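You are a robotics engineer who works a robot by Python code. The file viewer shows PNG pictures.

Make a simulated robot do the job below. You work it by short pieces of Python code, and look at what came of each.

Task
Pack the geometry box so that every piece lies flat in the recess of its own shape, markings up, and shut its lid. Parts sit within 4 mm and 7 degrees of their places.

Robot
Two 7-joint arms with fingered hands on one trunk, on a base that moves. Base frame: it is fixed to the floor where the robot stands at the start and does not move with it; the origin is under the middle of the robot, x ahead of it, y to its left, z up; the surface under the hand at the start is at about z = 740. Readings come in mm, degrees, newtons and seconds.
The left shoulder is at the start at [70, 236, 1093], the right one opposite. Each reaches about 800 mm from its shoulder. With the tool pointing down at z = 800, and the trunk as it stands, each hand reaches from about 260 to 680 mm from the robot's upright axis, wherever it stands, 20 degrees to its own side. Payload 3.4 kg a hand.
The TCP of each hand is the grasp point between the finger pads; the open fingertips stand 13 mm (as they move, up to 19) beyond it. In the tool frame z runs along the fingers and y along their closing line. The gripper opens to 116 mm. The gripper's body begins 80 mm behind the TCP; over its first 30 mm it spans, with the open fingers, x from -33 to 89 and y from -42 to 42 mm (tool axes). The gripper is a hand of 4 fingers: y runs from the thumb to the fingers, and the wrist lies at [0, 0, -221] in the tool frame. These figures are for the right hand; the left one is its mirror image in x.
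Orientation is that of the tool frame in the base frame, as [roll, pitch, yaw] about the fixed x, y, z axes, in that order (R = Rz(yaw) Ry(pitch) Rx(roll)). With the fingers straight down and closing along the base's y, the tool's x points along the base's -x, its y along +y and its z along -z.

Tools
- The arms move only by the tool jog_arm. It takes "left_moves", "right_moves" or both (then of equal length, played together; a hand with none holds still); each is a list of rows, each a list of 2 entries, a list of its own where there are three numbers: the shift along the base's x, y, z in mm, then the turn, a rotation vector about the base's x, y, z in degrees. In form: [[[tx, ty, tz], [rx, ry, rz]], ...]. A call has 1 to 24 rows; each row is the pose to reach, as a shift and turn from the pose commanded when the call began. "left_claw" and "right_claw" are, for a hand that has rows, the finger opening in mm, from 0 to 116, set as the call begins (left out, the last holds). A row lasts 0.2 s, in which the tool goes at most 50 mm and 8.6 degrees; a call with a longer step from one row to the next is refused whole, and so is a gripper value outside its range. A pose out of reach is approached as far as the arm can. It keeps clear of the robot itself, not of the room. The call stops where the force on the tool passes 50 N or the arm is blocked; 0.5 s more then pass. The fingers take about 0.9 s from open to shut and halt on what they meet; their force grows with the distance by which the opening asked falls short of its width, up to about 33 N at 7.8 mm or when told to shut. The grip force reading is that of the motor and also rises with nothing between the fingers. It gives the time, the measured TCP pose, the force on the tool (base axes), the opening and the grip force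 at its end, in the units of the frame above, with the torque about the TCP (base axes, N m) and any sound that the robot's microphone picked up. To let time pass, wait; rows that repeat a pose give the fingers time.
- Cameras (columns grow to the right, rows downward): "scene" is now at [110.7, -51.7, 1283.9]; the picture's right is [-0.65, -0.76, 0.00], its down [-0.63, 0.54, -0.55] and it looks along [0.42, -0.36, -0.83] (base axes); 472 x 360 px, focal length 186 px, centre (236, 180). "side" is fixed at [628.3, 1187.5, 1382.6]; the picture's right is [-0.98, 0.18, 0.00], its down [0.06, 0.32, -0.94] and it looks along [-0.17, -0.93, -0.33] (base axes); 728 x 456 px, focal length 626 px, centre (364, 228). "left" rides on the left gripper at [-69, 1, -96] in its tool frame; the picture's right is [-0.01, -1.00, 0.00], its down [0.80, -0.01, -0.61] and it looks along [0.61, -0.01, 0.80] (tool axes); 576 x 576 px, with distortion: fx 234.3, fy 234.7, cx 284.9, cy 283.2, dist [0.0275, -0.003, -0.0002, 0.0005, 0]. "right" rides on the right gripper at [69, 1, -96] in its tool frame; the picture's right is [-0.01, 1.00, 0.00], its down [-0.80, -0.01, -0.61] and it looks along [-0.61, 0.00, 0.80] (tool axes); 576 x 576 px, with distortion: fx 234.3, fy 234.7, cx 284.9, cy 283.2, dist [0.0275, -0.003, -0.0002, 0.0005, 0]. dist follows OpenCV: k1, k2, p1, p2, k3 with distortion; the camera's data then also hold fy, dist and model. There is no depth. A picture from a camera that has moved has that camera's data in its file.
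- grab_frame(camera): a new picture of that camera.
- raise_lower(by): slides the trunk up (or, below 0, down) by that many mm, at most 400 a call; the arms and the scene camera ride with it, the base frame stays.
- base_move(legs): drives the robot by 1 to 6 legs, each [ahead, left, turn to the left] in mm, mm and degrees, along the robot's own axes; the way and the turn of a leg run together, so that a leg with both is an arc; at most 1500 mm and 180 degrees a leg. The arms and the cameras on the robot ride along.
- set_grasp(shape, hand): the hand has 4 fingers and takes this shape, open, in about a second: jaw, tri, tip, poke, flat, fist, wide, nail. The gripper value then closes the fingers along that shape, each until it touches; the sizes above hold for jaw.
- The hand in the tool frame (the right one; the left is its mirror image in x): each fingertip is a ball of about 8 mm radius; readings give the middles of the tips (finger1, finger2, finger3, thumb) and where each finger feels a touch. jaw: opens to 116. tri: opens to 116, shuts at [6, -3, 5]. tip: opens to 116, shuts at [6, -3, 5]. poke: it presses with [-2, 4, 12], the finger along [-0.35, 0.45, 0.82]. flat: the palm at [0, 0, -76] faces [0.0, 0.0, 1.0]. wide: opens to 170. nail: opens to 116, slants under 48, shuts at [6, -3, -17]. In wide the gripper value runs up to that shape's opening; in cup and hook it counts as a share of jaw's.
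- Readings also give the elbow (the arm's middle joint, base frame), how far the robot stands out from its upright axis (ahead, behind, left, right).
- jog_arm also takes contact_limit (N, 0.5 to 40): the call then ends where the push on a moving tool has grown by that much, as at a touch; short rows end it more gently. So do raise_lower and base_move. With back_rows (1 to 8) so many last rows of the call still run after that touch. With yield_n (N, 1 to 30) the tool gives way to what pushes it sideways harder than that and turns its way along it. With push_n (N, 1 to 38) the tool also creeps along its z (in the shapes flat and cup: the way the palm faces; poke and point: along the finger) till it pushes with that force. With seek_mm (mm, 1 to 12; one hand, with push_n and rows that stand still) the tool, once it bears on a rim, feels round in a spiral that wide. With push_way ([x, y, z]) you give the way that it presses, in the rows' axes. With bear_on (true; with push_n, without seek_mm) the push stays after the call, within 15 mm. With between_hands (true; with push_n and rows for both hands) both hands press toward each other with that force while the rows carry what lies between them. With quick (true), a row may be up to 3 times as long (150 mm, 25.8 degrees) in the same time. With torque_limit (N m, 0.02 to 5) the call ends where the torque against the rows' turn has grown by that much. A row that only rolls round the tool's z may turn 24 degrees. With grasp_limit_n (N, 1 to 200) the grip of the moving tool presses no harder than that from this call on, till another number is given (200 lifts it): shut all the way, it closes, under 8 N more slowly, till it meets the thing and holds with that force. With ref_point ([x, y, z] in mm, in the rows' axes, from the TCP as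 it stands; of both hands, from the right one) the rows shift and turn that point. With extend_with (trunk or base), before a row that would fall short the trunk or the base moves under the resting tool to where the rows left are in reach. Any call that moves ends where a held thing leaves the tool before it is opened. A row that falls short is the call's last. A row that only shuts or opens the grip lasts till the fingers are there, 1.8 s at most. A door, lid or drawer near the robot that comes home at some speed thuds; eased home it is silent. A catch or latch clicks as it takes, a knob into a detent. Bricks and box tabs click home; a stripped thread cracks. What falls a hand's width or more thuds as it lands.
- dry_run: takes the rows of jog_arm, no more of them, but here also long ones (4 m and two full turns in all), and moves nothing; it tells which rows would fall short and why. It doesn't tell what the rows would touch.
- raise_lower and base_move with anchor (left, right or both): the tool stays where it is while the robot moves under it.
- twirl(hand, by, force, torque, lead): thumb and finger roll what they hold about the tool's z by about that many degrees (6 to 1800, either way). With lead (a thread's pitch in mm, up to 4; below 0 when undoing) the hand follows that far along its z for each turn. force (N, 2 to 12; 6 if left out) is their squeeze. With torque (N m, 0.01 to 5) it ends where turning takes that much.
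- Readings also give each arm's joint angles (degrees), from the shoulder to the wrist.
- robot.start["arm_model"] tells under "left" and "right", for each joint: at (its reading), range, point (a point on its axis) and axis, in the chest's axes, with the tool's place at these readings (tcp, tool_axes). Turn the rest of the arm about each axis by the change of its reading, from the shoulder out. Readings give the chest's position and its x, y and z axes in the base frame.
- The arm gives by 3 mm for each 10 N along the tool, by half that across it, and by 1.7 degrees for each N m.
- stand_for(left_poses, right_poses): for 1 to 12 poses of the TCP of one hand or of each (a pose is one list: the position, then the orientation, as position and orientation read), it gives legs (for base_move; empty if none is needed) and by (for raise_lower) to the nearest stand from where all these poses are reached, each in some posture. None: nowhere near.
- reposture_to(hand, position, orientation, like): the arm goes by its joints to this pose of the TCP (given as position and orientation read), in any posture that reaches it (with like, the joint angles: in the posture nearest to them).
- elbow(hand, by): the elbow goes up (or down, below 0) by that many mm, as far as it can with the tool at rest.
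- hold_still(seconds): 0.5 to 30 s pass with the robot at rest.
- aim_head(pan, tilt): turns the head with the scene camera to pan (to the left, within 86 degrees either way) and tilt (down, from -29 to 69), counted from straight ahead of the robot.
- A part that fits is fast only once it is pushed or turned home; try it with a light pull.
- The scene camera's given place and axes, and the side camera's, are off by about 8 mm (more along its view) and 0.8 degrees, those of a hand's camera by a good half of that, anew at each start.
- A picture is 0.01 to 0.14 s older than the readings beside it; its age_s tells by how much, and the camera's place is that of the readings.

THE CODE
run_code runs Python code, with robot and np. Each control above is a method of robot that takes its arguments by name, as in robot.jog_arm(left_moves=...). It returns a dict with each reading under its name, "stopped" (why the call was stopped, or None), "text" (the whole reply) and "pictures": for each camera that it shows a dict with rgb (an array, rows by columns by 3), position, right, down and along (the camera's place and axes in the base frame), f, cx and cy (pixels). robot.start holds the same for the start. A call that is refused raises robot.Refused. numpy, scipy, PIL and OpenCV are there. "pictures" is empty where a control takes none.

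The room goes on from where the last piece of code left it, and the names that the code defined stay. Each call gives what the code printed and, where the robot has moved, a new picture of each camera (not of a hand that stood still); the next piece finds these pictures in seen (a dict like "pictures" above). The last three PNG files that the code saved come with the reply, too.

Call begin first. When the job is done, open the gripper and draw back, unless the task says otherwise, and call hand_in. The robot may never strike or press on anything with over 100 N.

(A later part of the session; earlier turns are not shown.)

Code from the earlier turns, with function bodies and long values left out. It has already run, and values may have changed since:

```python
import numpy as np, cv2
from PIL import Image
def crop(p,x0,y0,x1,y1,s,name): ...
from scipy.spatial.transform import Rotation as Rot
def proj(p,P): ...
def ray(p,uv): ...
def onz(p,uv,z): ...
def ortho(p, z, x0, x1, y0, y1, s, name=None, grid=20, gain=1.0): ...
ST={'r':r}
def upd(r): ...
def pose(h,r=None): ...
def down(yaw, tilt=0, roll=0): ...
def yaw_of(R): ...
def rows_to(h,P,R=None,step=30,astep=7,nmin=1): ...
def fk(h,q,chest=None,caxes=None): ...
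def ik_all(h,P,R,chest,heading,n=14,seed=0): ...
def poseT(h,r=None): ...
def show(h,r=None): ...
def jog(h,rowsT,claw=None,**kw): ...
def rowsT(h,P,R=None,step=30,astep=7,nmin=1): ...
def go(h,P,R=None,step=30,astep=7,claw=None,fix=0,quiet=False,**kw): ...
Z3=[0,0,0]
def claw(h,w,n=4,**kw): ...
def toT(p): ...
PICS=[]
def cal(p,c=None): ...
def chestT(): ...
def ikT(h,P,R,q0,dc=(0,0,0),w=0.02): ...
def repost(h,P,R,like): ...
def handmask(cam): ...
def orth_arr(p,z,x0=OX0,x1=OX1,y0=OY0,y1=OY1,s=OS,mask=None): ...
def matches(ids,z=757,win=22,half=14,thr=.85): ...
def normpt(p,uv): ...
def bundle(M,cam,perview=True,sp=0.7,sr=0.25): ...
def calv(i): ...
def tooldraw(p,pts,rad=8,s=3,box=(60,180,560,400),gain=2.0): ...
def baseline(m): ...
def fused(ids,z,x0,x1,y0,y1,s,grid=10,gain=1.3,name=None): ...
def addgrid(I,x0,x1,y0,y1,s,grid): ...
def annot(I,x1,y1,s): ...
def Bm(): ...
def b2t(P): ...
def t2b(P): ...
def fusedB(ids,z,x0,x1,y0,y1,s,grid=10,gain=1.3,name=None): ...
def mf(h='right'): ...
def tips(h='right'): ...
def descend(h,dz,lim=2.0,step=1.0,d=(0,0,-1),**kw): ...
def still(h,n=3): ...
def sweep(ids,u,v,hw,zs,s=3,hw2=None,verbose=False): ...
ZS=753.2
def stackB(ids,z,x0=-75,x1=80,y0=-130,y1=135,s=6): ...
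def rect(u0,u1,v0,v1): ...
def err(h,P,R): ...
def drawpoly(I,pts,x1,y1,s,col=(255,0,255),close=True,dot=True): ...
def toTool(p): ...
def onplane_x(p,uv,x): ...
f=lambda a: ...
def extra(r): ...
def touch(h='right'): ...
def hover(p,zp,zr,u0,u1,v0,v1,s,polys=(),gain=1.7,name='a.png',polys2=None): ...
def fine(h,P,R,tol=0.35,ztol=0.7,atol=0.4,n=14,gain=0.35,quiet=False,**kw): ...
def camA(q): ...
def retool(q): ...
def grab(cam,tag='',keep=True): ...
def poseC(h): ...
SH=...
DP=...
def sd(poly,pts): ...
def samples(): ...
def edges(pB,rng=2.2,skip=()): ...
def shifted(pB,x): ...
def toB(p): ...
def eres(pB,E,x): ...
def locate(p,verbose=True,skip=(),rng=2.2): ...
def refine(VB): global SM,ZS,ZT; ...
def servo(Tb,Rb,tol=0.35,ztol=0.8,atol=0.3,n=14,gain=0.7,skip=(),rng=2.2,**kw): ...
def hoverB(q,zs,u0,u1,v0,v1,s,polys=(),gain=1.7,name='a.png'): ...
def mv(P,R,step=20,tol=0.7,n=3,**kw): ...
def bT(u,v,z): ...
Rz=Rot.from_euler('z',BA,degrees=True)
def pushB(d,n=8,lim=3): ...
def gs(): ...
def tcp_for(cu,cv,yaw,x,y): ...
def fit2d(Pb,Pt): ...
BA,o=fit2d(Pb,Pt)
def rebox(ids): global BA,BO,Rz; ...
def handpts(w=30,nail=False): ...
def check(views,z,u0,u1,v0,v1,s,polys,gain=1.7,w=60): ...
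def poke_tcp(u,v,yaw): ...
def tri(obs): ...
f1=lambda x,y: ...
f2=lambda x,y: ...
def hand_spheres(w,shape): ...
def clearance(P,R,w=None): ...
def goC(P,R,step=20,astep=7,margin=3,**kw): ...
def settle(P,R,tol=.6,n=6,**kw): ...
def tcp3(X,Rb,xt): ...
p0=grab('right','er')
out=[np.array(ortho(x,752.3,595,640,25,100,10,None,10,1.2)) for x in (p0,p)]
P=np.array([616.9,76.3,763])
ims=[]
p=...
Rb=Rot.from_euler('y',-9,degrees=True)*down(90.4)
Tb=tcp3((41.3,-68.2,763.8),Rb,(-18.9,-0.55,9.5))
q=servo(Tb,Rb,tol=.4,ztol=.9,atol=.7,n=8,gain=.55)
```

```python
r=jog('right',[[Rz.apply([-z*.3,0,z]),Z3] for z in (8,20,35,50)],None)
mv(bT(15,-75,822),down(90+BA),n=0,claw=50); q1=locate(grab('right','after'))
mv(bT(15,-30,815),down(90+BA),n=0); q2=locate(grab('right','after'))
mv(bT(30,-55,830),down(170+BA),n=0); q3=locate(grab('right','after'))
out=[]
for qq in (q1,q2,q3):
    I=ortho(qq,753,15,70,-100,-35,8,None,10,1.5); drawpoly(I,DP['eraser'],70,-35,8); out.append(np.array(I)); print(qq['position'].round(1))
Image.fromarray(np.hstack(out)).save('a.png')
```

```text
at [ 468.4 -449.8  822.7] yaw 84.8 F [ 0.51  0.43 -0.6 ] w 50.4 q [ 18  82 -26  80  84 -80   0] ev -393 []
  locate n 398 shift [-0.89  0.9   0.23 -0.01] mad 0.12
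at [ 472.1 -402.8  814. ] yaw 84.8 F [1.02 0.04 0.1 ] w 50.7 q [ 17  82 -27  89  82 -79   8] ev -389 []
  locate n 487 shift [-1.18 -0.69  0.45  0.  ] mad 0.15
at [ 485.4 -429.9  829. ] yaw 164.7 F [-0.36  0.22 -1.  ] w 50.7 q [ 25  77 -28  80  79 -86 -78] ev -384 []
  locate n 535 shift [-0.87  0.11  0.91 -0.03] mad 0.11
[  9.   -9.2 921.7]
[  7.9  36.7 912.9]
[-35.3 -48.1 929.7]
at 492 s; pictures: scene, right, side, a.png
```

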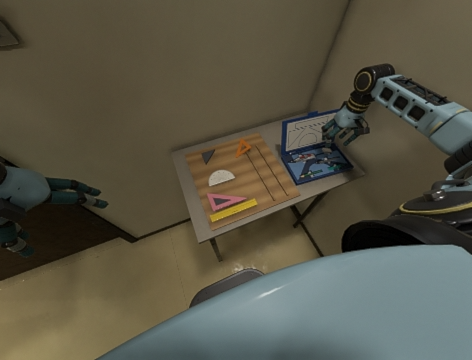

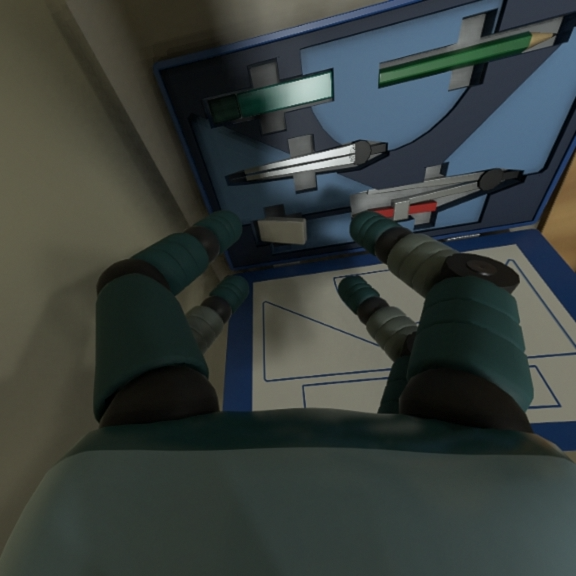

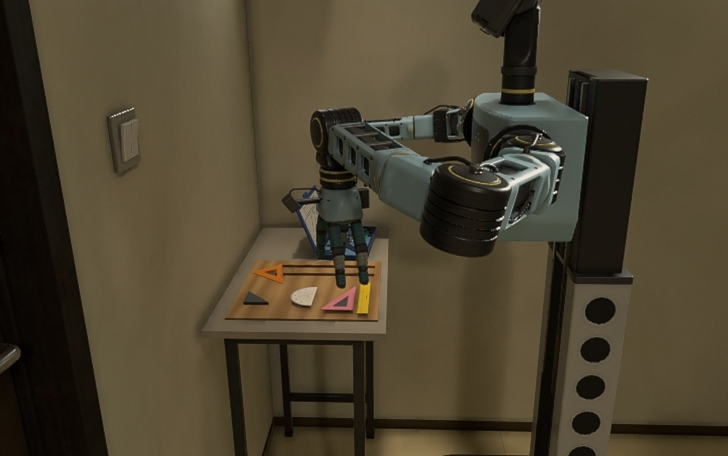

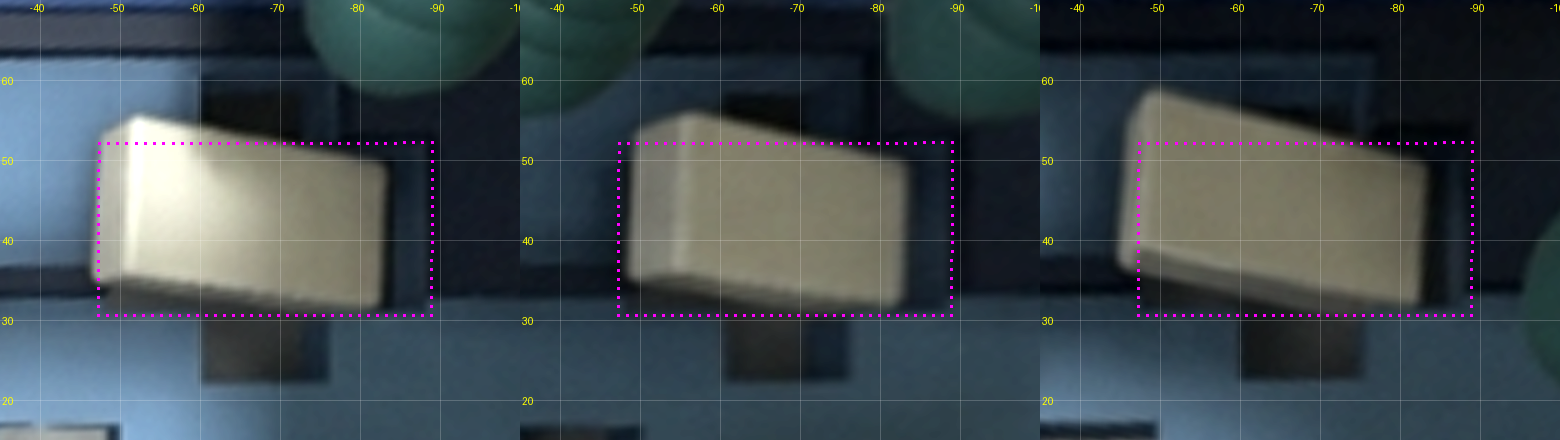

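```python
mv(bT(-20,0,860),down(180+BA),n=0)
r=upd(robot.set_grasp(shape='poke',hand='right')); still('right',4); TH=tips()[3].copy(); print(tips().tolist())
t=poke_tcp(46,-35,180); print(clearance(bT(t[0],t[1],771),down(180+BA)))
mv(bT(t[0],t[1],795),down(180+BA),n=0,step=15)
mv(bT(t[0],t[1],774),down(180+BA),n=0,step=6,contact_limit=2.5)
q=servo((t[0],t[1],770.8),down(180),tol=.7,ztol=.6,atol=1,n=7,contact_limit=2.5); gs()
pushB((-2,-10,0),10,2.5)
q=locate(grab('right','push')); print((q['tcp']+q['R'].apply(TH)).round(1))
r=jog('right',[[Rz.apply([0,min(z*.3,3),z]),Z3] for z in (8,20,35)],None)
check([((65-20,-65,830),180),((5,-85,815),130)],753,15,70,-110,-25,9,[DP['eraser']],w=None)
```

```text
at [ 439.4 -370.3  859.4] yaw 174.8 F [0.05 0.22 0.3 ] w 50.7 q [ 19  98 -34 105  93 -73 -74] ev -394 []
[[18.8, 12.7, -21.8], [-18.9, 13.4, -21.2], [-19.1, -13.3, -20.3], [1.9, 0.4, 5.4]]
(np.float64(7.792622101527979), np.float64(53.26652126420072), np.float64(178.20615760453984))
at [ 504.8 -412.8  796.3] yaw 174.8 F [ 0.46 -0.2  -0.7 ] w 0.1 q [ 29  71 -32  77  74 -84 -87] ev -373 []
at [ 504.3 -412.4  775.1] yaw 174.9 F [ 0.14 -0.17  0.8 ] w 0.1 q [ 28  69 -33  75  73 -82 -88] ev -370 []
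  servo 2 [[1.5, -0.5, -5.3, -0.0], [0.7, 0.5, -0.0, 0.0]] shift [-0.7  -0.04 -0.34 -0.07]
w 0.1 gf 0.0 F [-0.1  -0.07 -0.46] [] [[18.8, 12.7, -21.8], [-18.9, 13.4, -21.2], [-19.1, -13.3, -20.3], [1.9, 0.4, 5.4]]
push F [-0.13 -1.16  0.3 ] []
  locate n 310 shift [-0.58 -0.21  0.66 -0.04] mad 0.12
[ 45.  -45.1 764.8]
at [ 497.4 -438.5  831.2] yaw 174.9 F [-0.07  0.29 -0.1 ] w 0.1 q [ 30  74 -30  75  76 -88 -91] ev -380 []
  locate n 628 shift [-0.38 -0.14 -0.9  -0.12] mad 0.12
at [ 456.5 -459.1  812.2] yaw 124.4 F [ 0.14 -1.   -0.4 ] w 0.1 q [ 15  85 -28  80  87 -76 -41] ev -393 []
  locate n 410 shift [0.22 0.72 1.62 0.01] mad 0.15
at 507 s; pictures: scene, right, side, a.png
```

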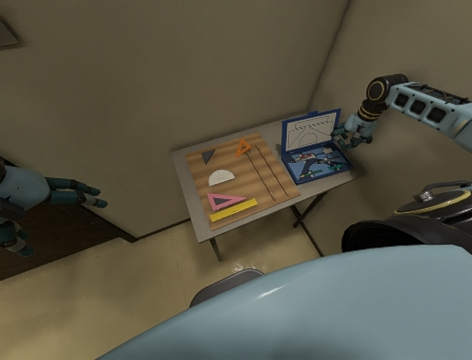

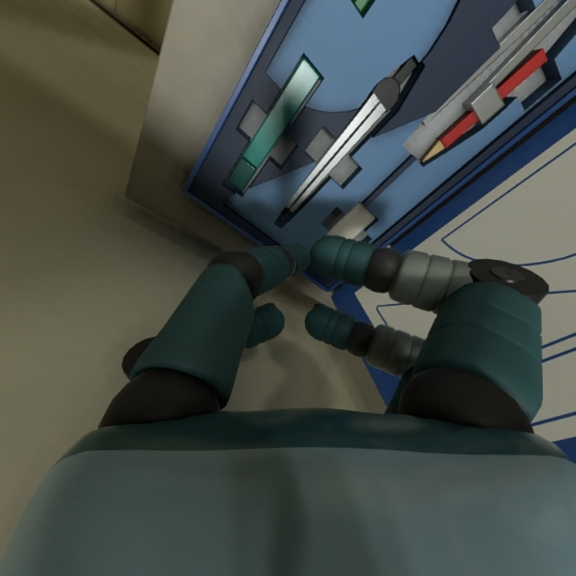

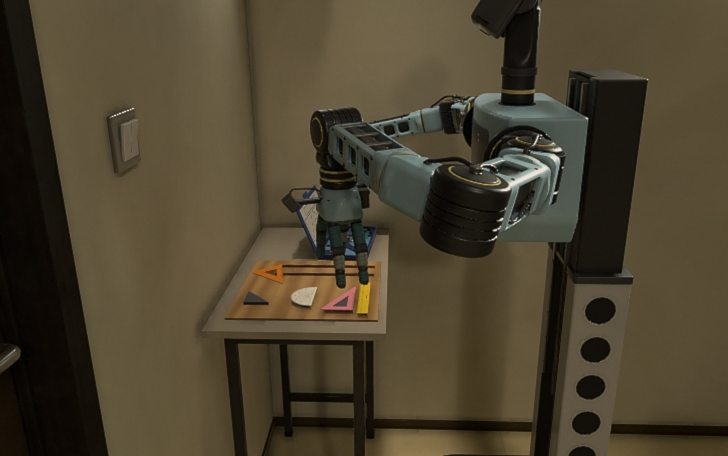

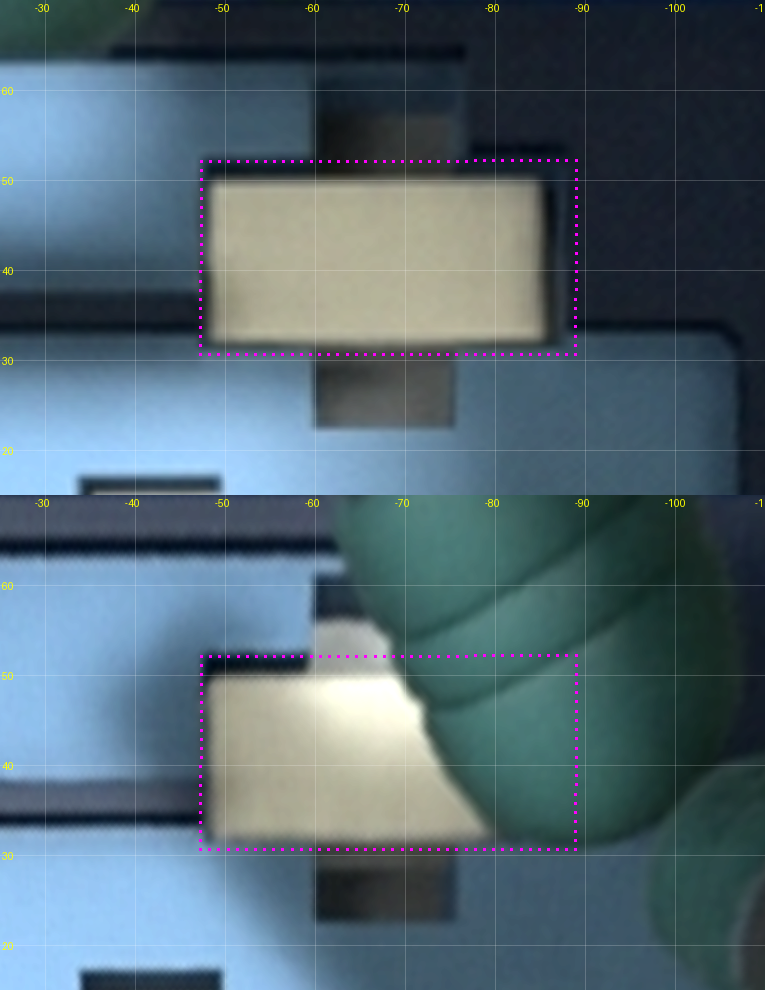

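```python
mv(bT(-20,0,860),down(110+BA),n=0)
mv((480,-100,850),down(90),n=0,step=30)
r=upd(robot.set_grasp(shape='jaw',hand='right'))
mv((543,-65,800),down(90),n=0); p0=grab('right','prot')
mv((543.1,-3.1,785),down(90),n=1,claw=62); p=grab('right','prot')
out=[np.array(ortho(x,756.3,505,585,-60,55,7,None,10,1.1)) for x in (p0,p)]
Image.fromarray(np.hstack(out)).save('a.png')
```

```text
at [ 443.5 -369.6  861.2] yaw 104.7 F [-0.07  0.29  0.  ] w 0.1 q [ 14  98 -29 104  94 -74  -4] ev -392 []
at [ 479.2 -101.7  851.3] yaw 90.2 F [-0.28 -0.99  0.4 ] w 0.1 q [  41   50  -45  116   64 -105   51] ev -316 []
at [543.4 -62.8 799.1] yaw 90.2 F [0.49 0.12 0.4 ] w 115.7 q [  46   35  -52   94   56 -100   45] ev -263 []
at [542.5  -3.4 784.8] yaw 89.8 F [ 0.5   0.27 -0.07] w 61.1 q [ 48  27 -57  90  52 -99  50] ev -222 []
at 518 s; pictures: scene, right, side, a.png
```

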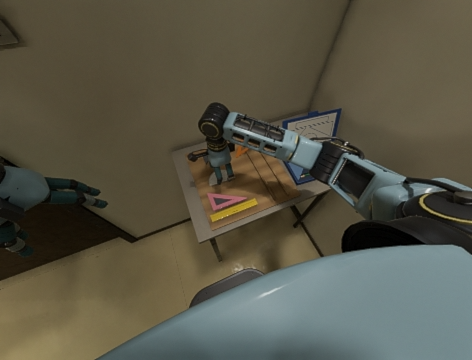

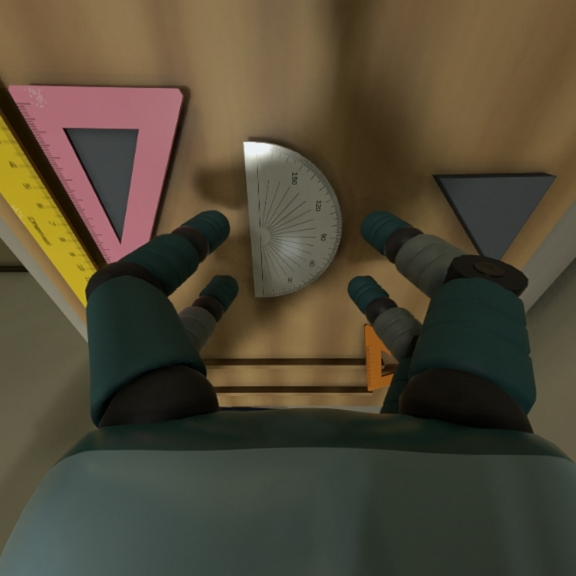

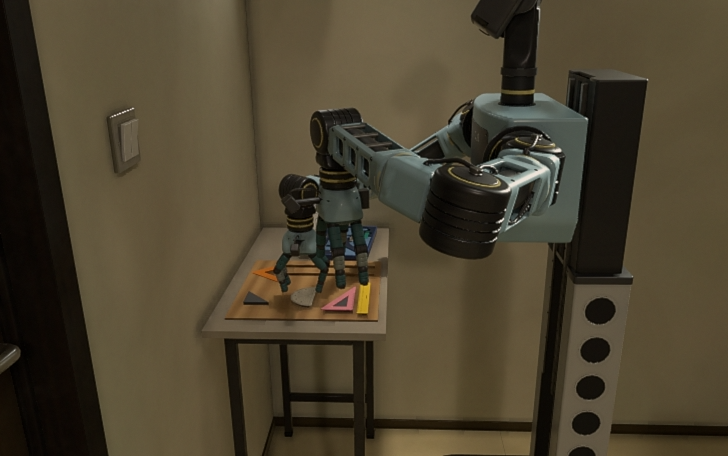

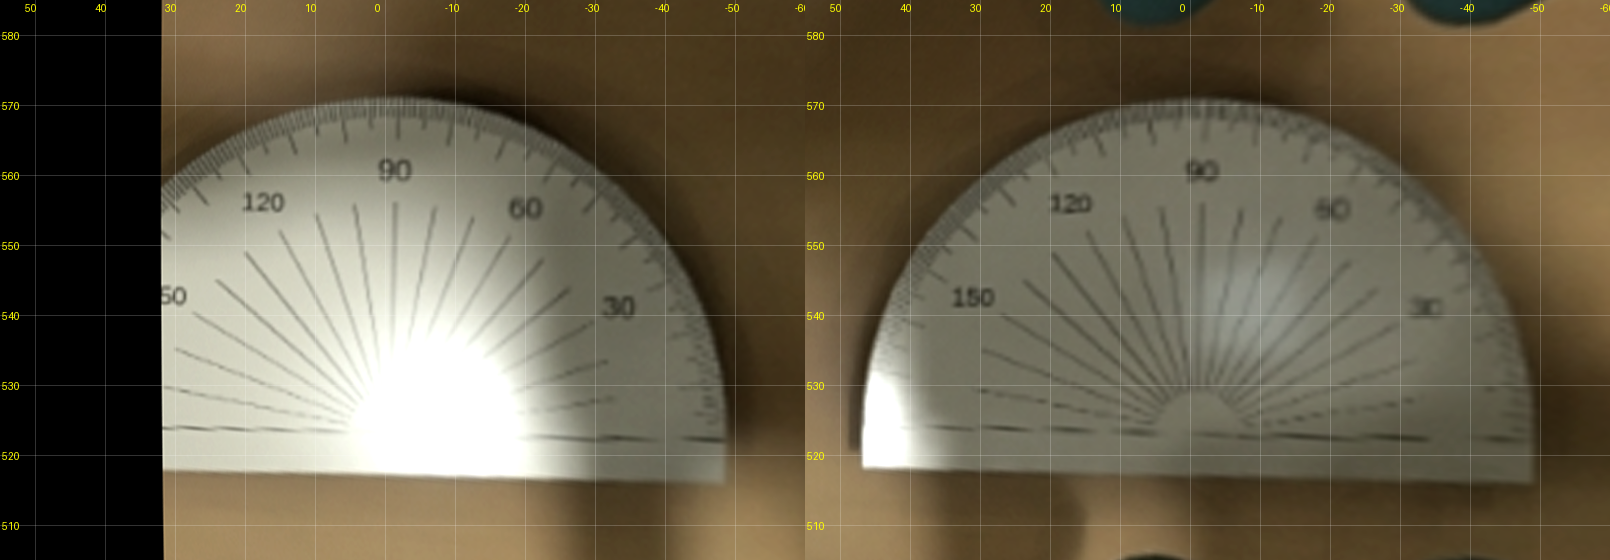

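```python
P=np.array([542.4,-1.5,764]); mv(P,down(88.6),n=0,step=8,claw=56); settle(P,down(88.6),tol=.7,n=4)
r=descend('right',7,1.2,step=.5); gs(); print(poseC('right')[0].round(1))
r=claw('right',0,1,grasp_limit_n=4); gs()
r=still('right',3); gs()
```

```text
at [543.9   0.4 765.2] yaw 88.9 F [ 0.87 -0.61  0.7 ] w 55.8 q [ 47  26 -58  88  51 -96  50] ev -217 []
  settle [[-1.5, -1.9, -1.2], [0.3, -0.0, 1.0], [-0.2, 0.4, 0.5]]
  > stopped in row 14 (right hand): the force on the tool changed by as much as was asked; the commanded pose now lies on the row's line, as far along as the tool got
w 55.8 gf 0.0 F [ 0.38 -0.73 -0.5 ] [] [[19.1, 35.5, 4.4], [-18.4, 36.2, 4.6], [-19.8, -36.2, 4.6], [19.0, -36.1, 5.6]]
[543.   -2.7 760.9]
w 47.1 gf 4.0 F [ 0.11 -0.03  0.5 ] ['right_touch: [[16.3, 27.4, 5.0], [-16.5, 26.2, 4.3], [-19.1, -26.8, 6.7], [18.3, -25.2, 3.8]]'] [[18.4, 32.3, 4.9], [-19.9, 30.9, 3.4], [-19.1, -31.5, 5.1], [19.7, -30.6, 4.2]]
w 47.1 gf 4.3 F [-0.5   0.27  1.02] ['right_touch: [[16.8, 25.6, 5.0], [-15.8, 26.3, 4.4], [-19.4, -26.9, 7.3], [19.0, -24.6, 4.1]]'] [[18.4, 32.3, 4.9], [-19.9, 30.9, 3.4], [-19.1, -31.5, 5.1], [19.7, -30.6, 4.2]]
at 525 s; pictures: scene, right, side
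```

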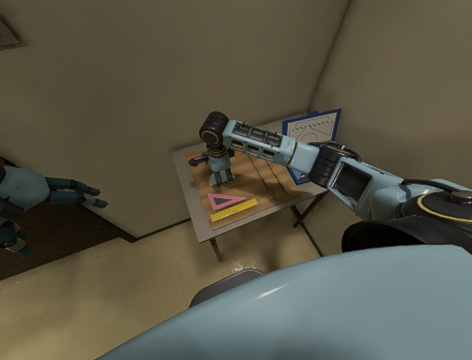

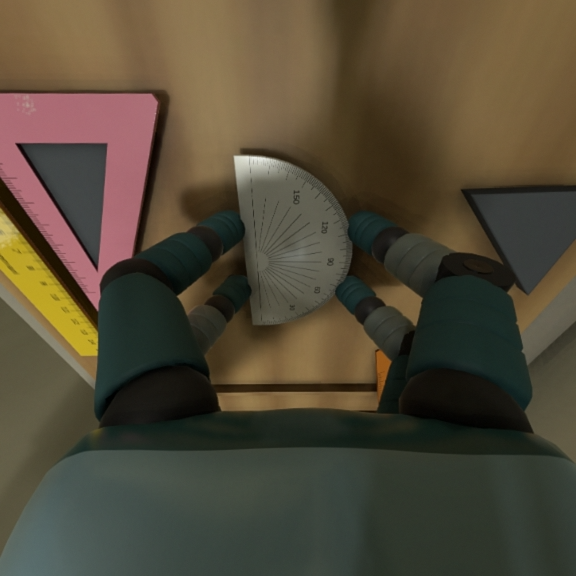

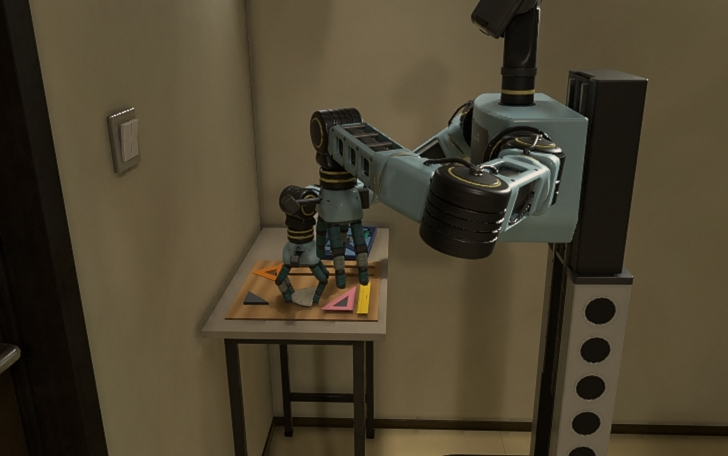

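```python
r=jog('right',[[[0,0,z],Z3] for z in (2,5,8)]); gs()
p0=grab('right','prot_hand'); r=still('right',8); gs(); p=grab('right','prot_hand')
out=[np.array(ortho(toTool(x),-3.7,-35,40,-57,57,7,None,10,1.3)) for x in (p0,p)]
Image.fromarray(np.hstack(out)).save('a.png')
```

```text
w 47.1 gf 3.7 F [ 0.19 -0.37  0.4 ] ['right_touch: [[15.1, 26.7, 6.2], [-16.8, 26.2, 4.7], [-19.3, -25.0, 5.2], [18.6, -25.0, 4.1]]'] [[18.4, 32.3, 4.9], [-19.9, 30.9, 3.4], [-19.1, -31.5, 5.1], [19.7, -30.6, 4.2]]
w 47.1 gf 4.0 F [ 0.04 -0.16 -0.04] ['right_touch: [[15.9, 26.5, 4.8], [-15.9, 26.2, 3.1], [-18.9, -25.2, 5.6], [18.3, -24.0, 4.1]]'] [[18.4, 32.3, 4.9], [-19.9, 30.9, 3.4], [-19.1, -31.5, 5.1], [19.7, -30.6, 4.2]]
at 528 s; pictures: scene, right, side, a.png
```

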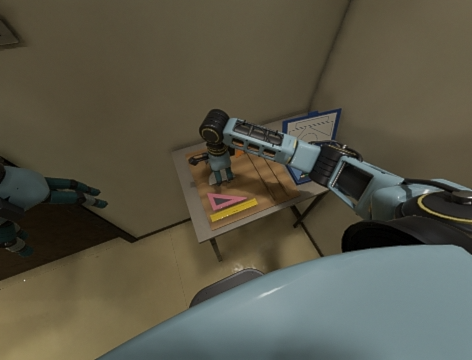

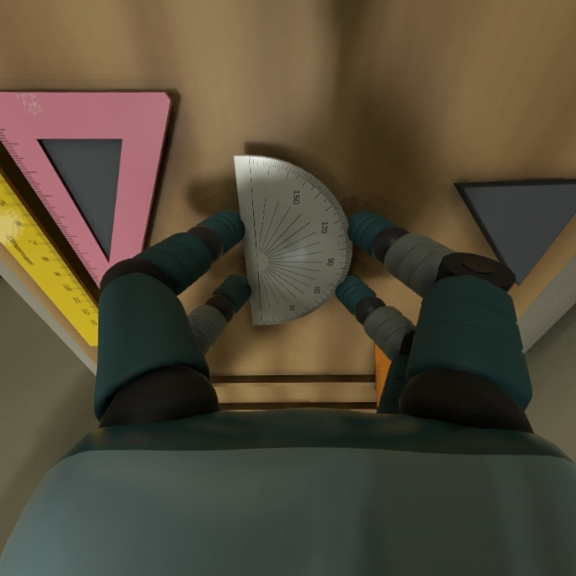

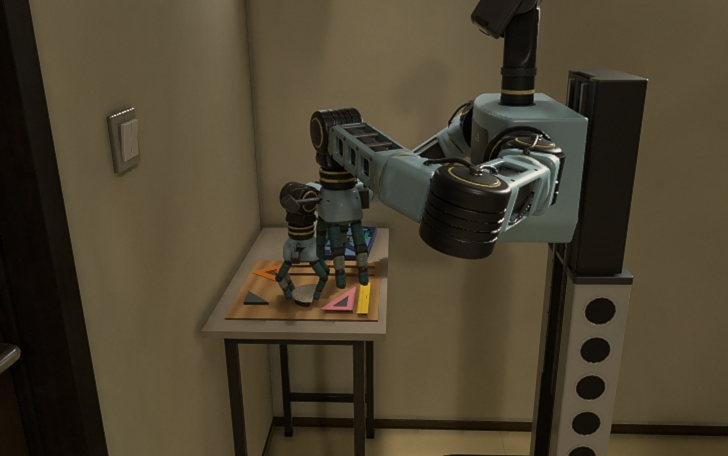

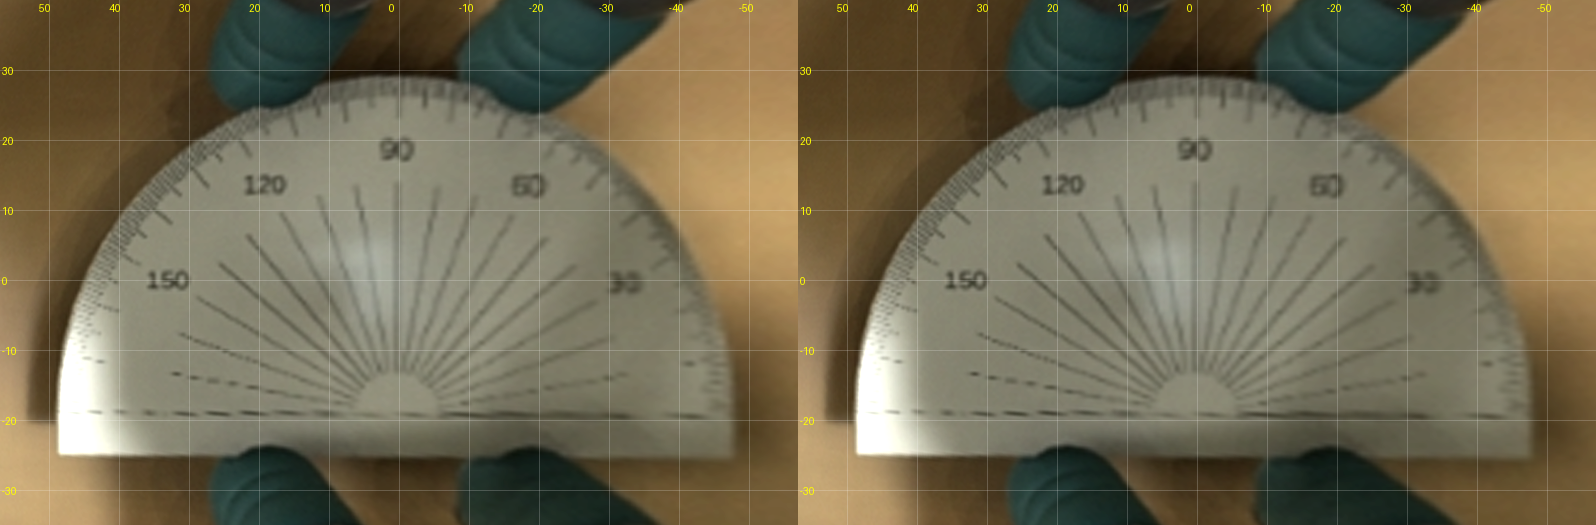

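```python
Rb=down(90.4); Tb=tcp3((-27.5,11.55,771.2),Rb,(1.0,1.95,2.9)); print(Tb)
jog('right',[[[0,0,z],Z3] for z in (10,25,40)])
mv(b2t(Tb+[0,0,30]),Rz*Rb,n=0,step=25)
mv(b2t(Tb+[0,0,1.5]),Rz*Rb,n=0,step=8); gs()
q=servo(Tb,Rb,tol=.3,ztol=.9,atol=.25,n=12,gain=.55); gs()
hoverB(q,[q['tcp'][2]-2.9],-65,10,-47,70,10,[SH['prot']],gain=1.4)
```

```text
[-29.44297122  10.53641091 774.1       ]
at [ 430.9 -359.8  803.1] yaw 85.1 F [-0.01 -1.24 -0.4 ] w 47.1 q [ 15  94 -38 105  88 -67  18] ev -392 ['right_touch: [[16.2, 25.5, 4.4], [-16.0, 25.9, 4.0], [-19.1, -24.2, 4.9], [18.6, -24.6, 3.1]]']
at [ 432.2 -358.9  777.6] yaw 85.0 F [0.1  0.02 0.5 ] w 47.1 q [ 14  90 -39 102  85 -66  18] ev -398 ['right_touch: [[16.4, 26.2, 4.7], [-15.6, 25.4, 4.3], [-19.2, -25.2, 4.9], [19.9, -25.6, 3.4]]']
w 47.1 gf 4.4 F [0.1  0.02 0.5 ] ['right_touch: [[16.4, 26.2, 4.7], [-15.6, 25.4, 4.3], [-19.2, -25.2, 4.9], [19.9, -25.6, 3.4]]'] [[18.4, 32.3, 4.9], [-19.9, 30.9, 3.4], [-19.1, -31.5, 5.1], [19.7, -30.6, 4.2]]
  servo 9 [[-0.1, -0.5, 0.1, 0.0], [0.2, 0.5, 0.8, 0.0], [-0.1, -0.4, -0.4, 0.1], [-1.2, 0.1, -0.7, 0.1], [0.0, -0.1, -0.1, 0.0]] shift [-0.19 -0.26 -0.27  0.03]
w 47.1 gf 4.1 F [ 0.27  0.31 -0.24] ['right_touch: [[16.1, 25.8, 5.2], [-15.7, 27.1, 3.2], [-19.2, -25.2, 5.0], [18.9, -24.5, 4.3]]'] [[18.4, 32.3, 4.9], [-19.9, 30.9, 3.4], [-19.1, -31.5, 5.1], [19.7, -30.6, 4.2]]
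at 541 s; pictures: scene, right, side, a.png
```

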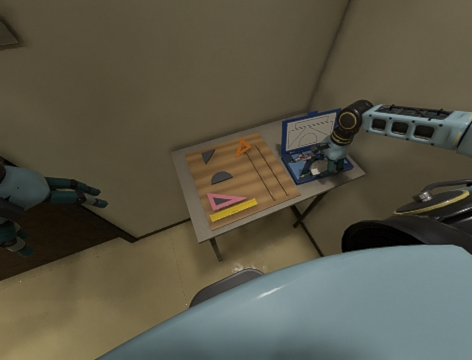

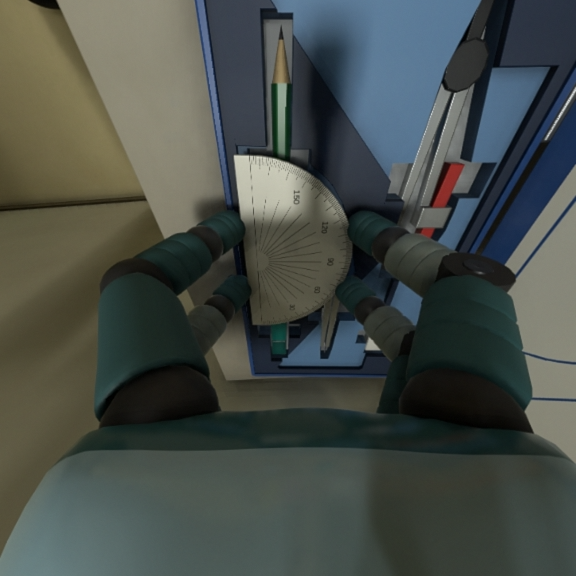

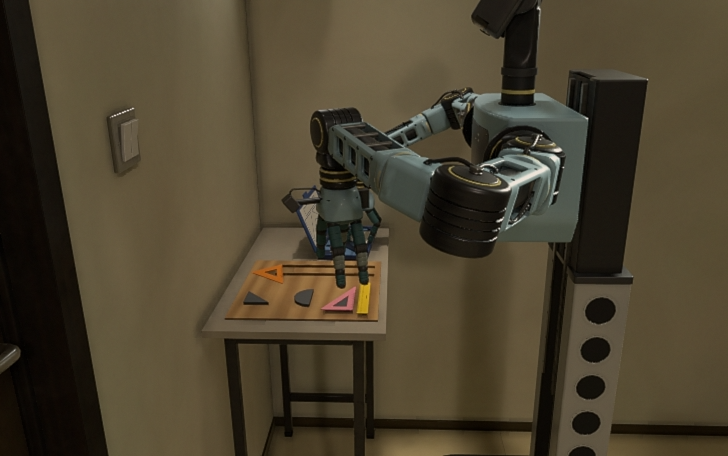

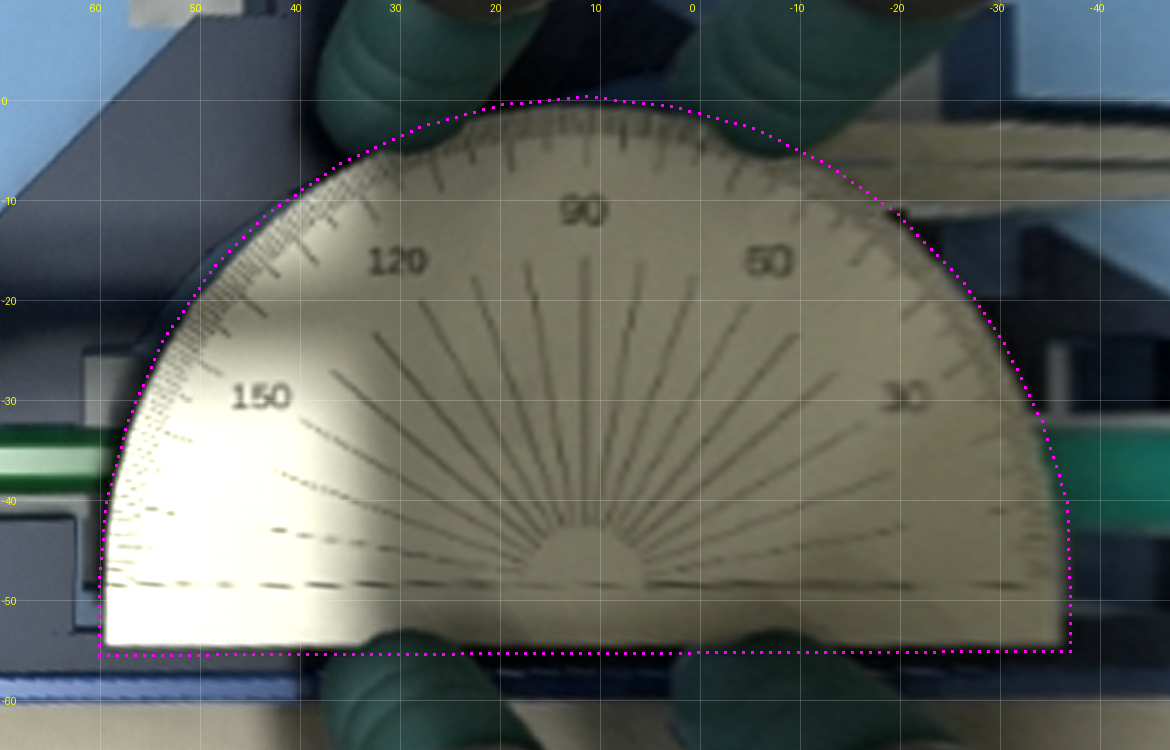

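```python
r=claw('right',60,4); gs()
r=jog('right',[[[0,0,z],Z3] for z in (8,20,35)],None)
check([((-28,-45,820),90),((-20,10,825),170)],756.6,-65,10,-47,70,7,[SH['prot']],w=90,gain=1.3)
```

```text
w 59.5 gf 0.0 F [ 0.18 -0.21 -0.04] [] [[18.8, 37.6, 5.1], [-18.6, 38.6, 5.1], [-19.8, -37.5, 4.4], [19.1, -37.7, 3.2]]
at [ 427.5 -413.2  819. ] yaw 84.6 F [-0.02  0.92  0.  ] w 89.2 q [ 16  98 -39  97  95 -66   8] ev -394 []
  locate n 302 shift [ 0.48 -0.99 -0.43 -0.06] mad 0.09
at [ 441.5 -363.1  826.2] yaw 164.7 F [-0.14  0.58 -0.8 ] w 89.2 q [ 17  94 -36 103  89 -72 -62] ev -396 []
  locate n 409 shift [ 0.07 -0.07 -0.51 -0.1 ] mad 0.09
at 547 s; pictures: scene, right, side, a.png
```

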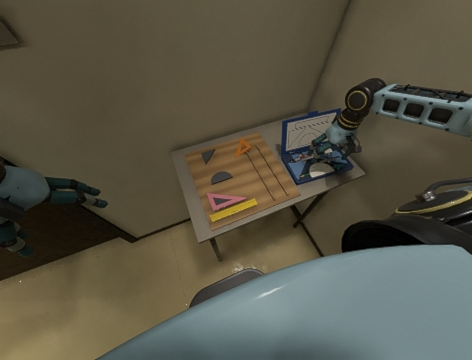

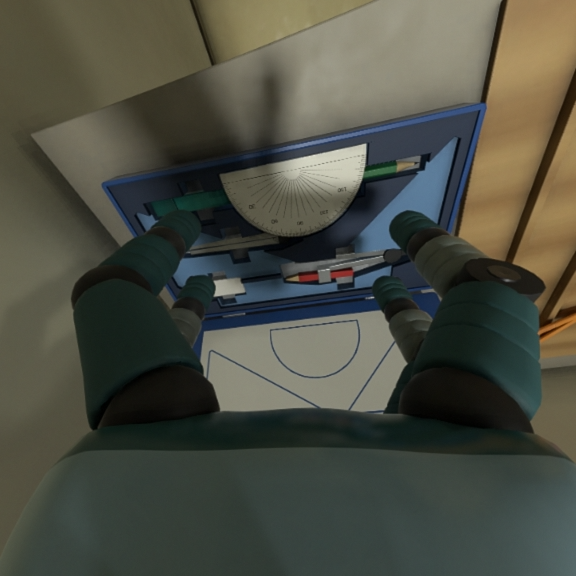

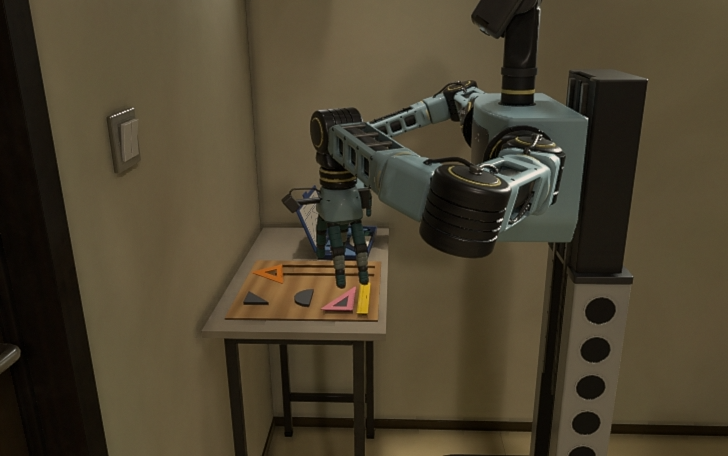

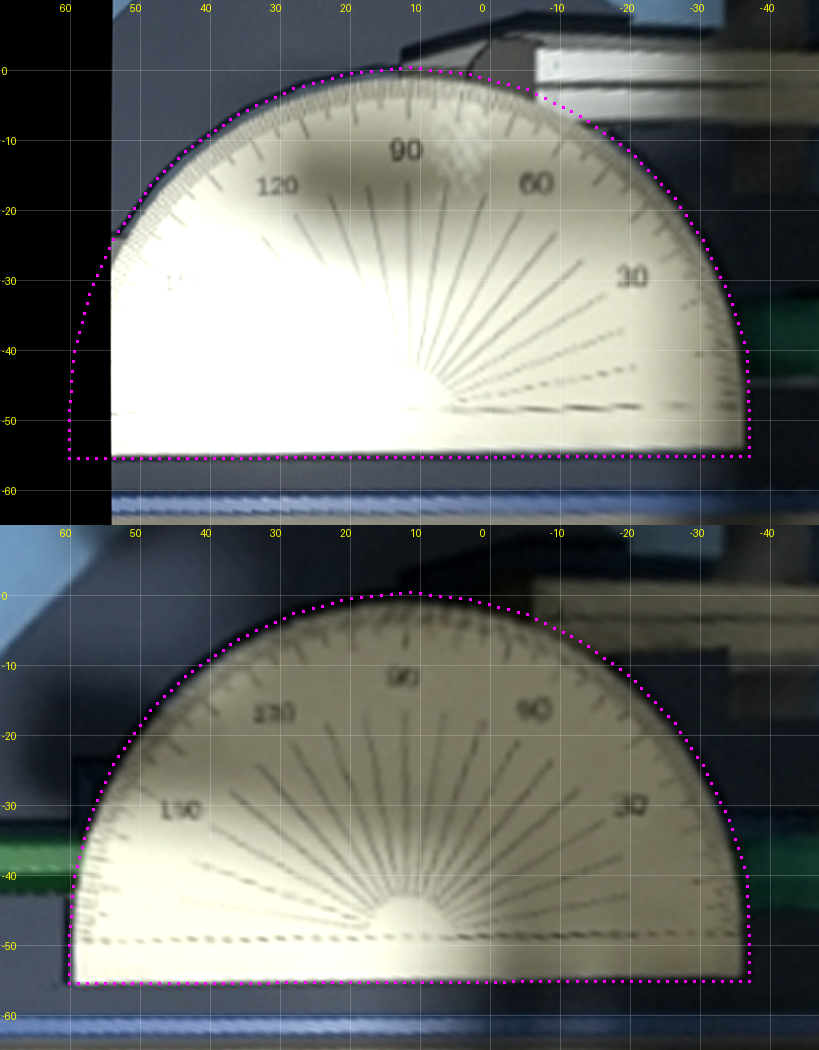

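```python
mv((450,-150,850),down(170),n=0,step=30)
FV=[]
for P,yw in [((400,10,800),180),((490,20,800),180),((470,20,800),240),((440,-50,800),90),((590,-130,810),180),((640,-185,815),110),((620,-110,810),110)]:
    mv(P,down(yw),n=0,claw=100); FV.append(grab('right','flats')['id'])
print(FV)
out=[np.array(ortho(cal(PICS[i]),756.3,380,575,-90,95,4.3,None,10,1.3)) for i in (FV[1],FV[3])]
Image.fromarray(np.hstack(out)).save('a.png')
Image.fromarray(np.hstack([PICS[i]['rgb'][:340,60:560] for i in FV[4:]])).save('b.png')
crop(PICS[FV[0]],60,160,560,330,3,'c.png')
```

```text
at [ 449.9 -147.8  849.5] yaw 169.8 F [ 0.28 -0.75 -0.5 ] w 89.2 q [  34   62  -40  123   69 -100  -32] ev -356 []
at [400.1   9.4 800. ] yaw -179.8 F [ 0.17  0.14 -0.2 ] w 99.6 q [  39   38  -62  124   53 -104  -18] ev -267 []
at [489.3  21.2 801. ] yaw -179.8 F [-0.73  0.03  0.  ] w 99.6 q [  47   30  -60  104   55 -102  -29] ev -232 []
at [470.4  17.9 799.4] yaw -120.0 F [ 0.19 -0.78  0.2 ] w 99.6 q [ 52  34 -69 108  60 -98 -83] ev -252 []
at [440.7 -49.  802. ] yaw 90.1 F [-0.43  0.93  0.1 ] w 99.6 q [  33   43  -49  120   54 -104   58] ev -296 []
at [ 592.2 -132.   808.8] yaw -180.0 F [-0.61 -0.04  0.4 ] w 99.6 q [ 55  40 -57  82  63 -94 -56] ev -280 []
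at [ 637.4 -183.8  814.6] yaw 109.9 F [ 0.58  0.14 -0.2 ] w 99.6 q [ 58  35 -50  64  58 -95  -1] ev -259 []
at [ 619.8 -111.8  810.9] yaw 109.9 F [ 0.54  0.75 -0.7 ] w 99.6 q [ 55  31 -51  73  56 -97  10] ev -241 []
[195, 196, 197, 198, 199, 200, 201]
at 569 s; pictures: scene, right, side, a.png, b.png, c.png
```

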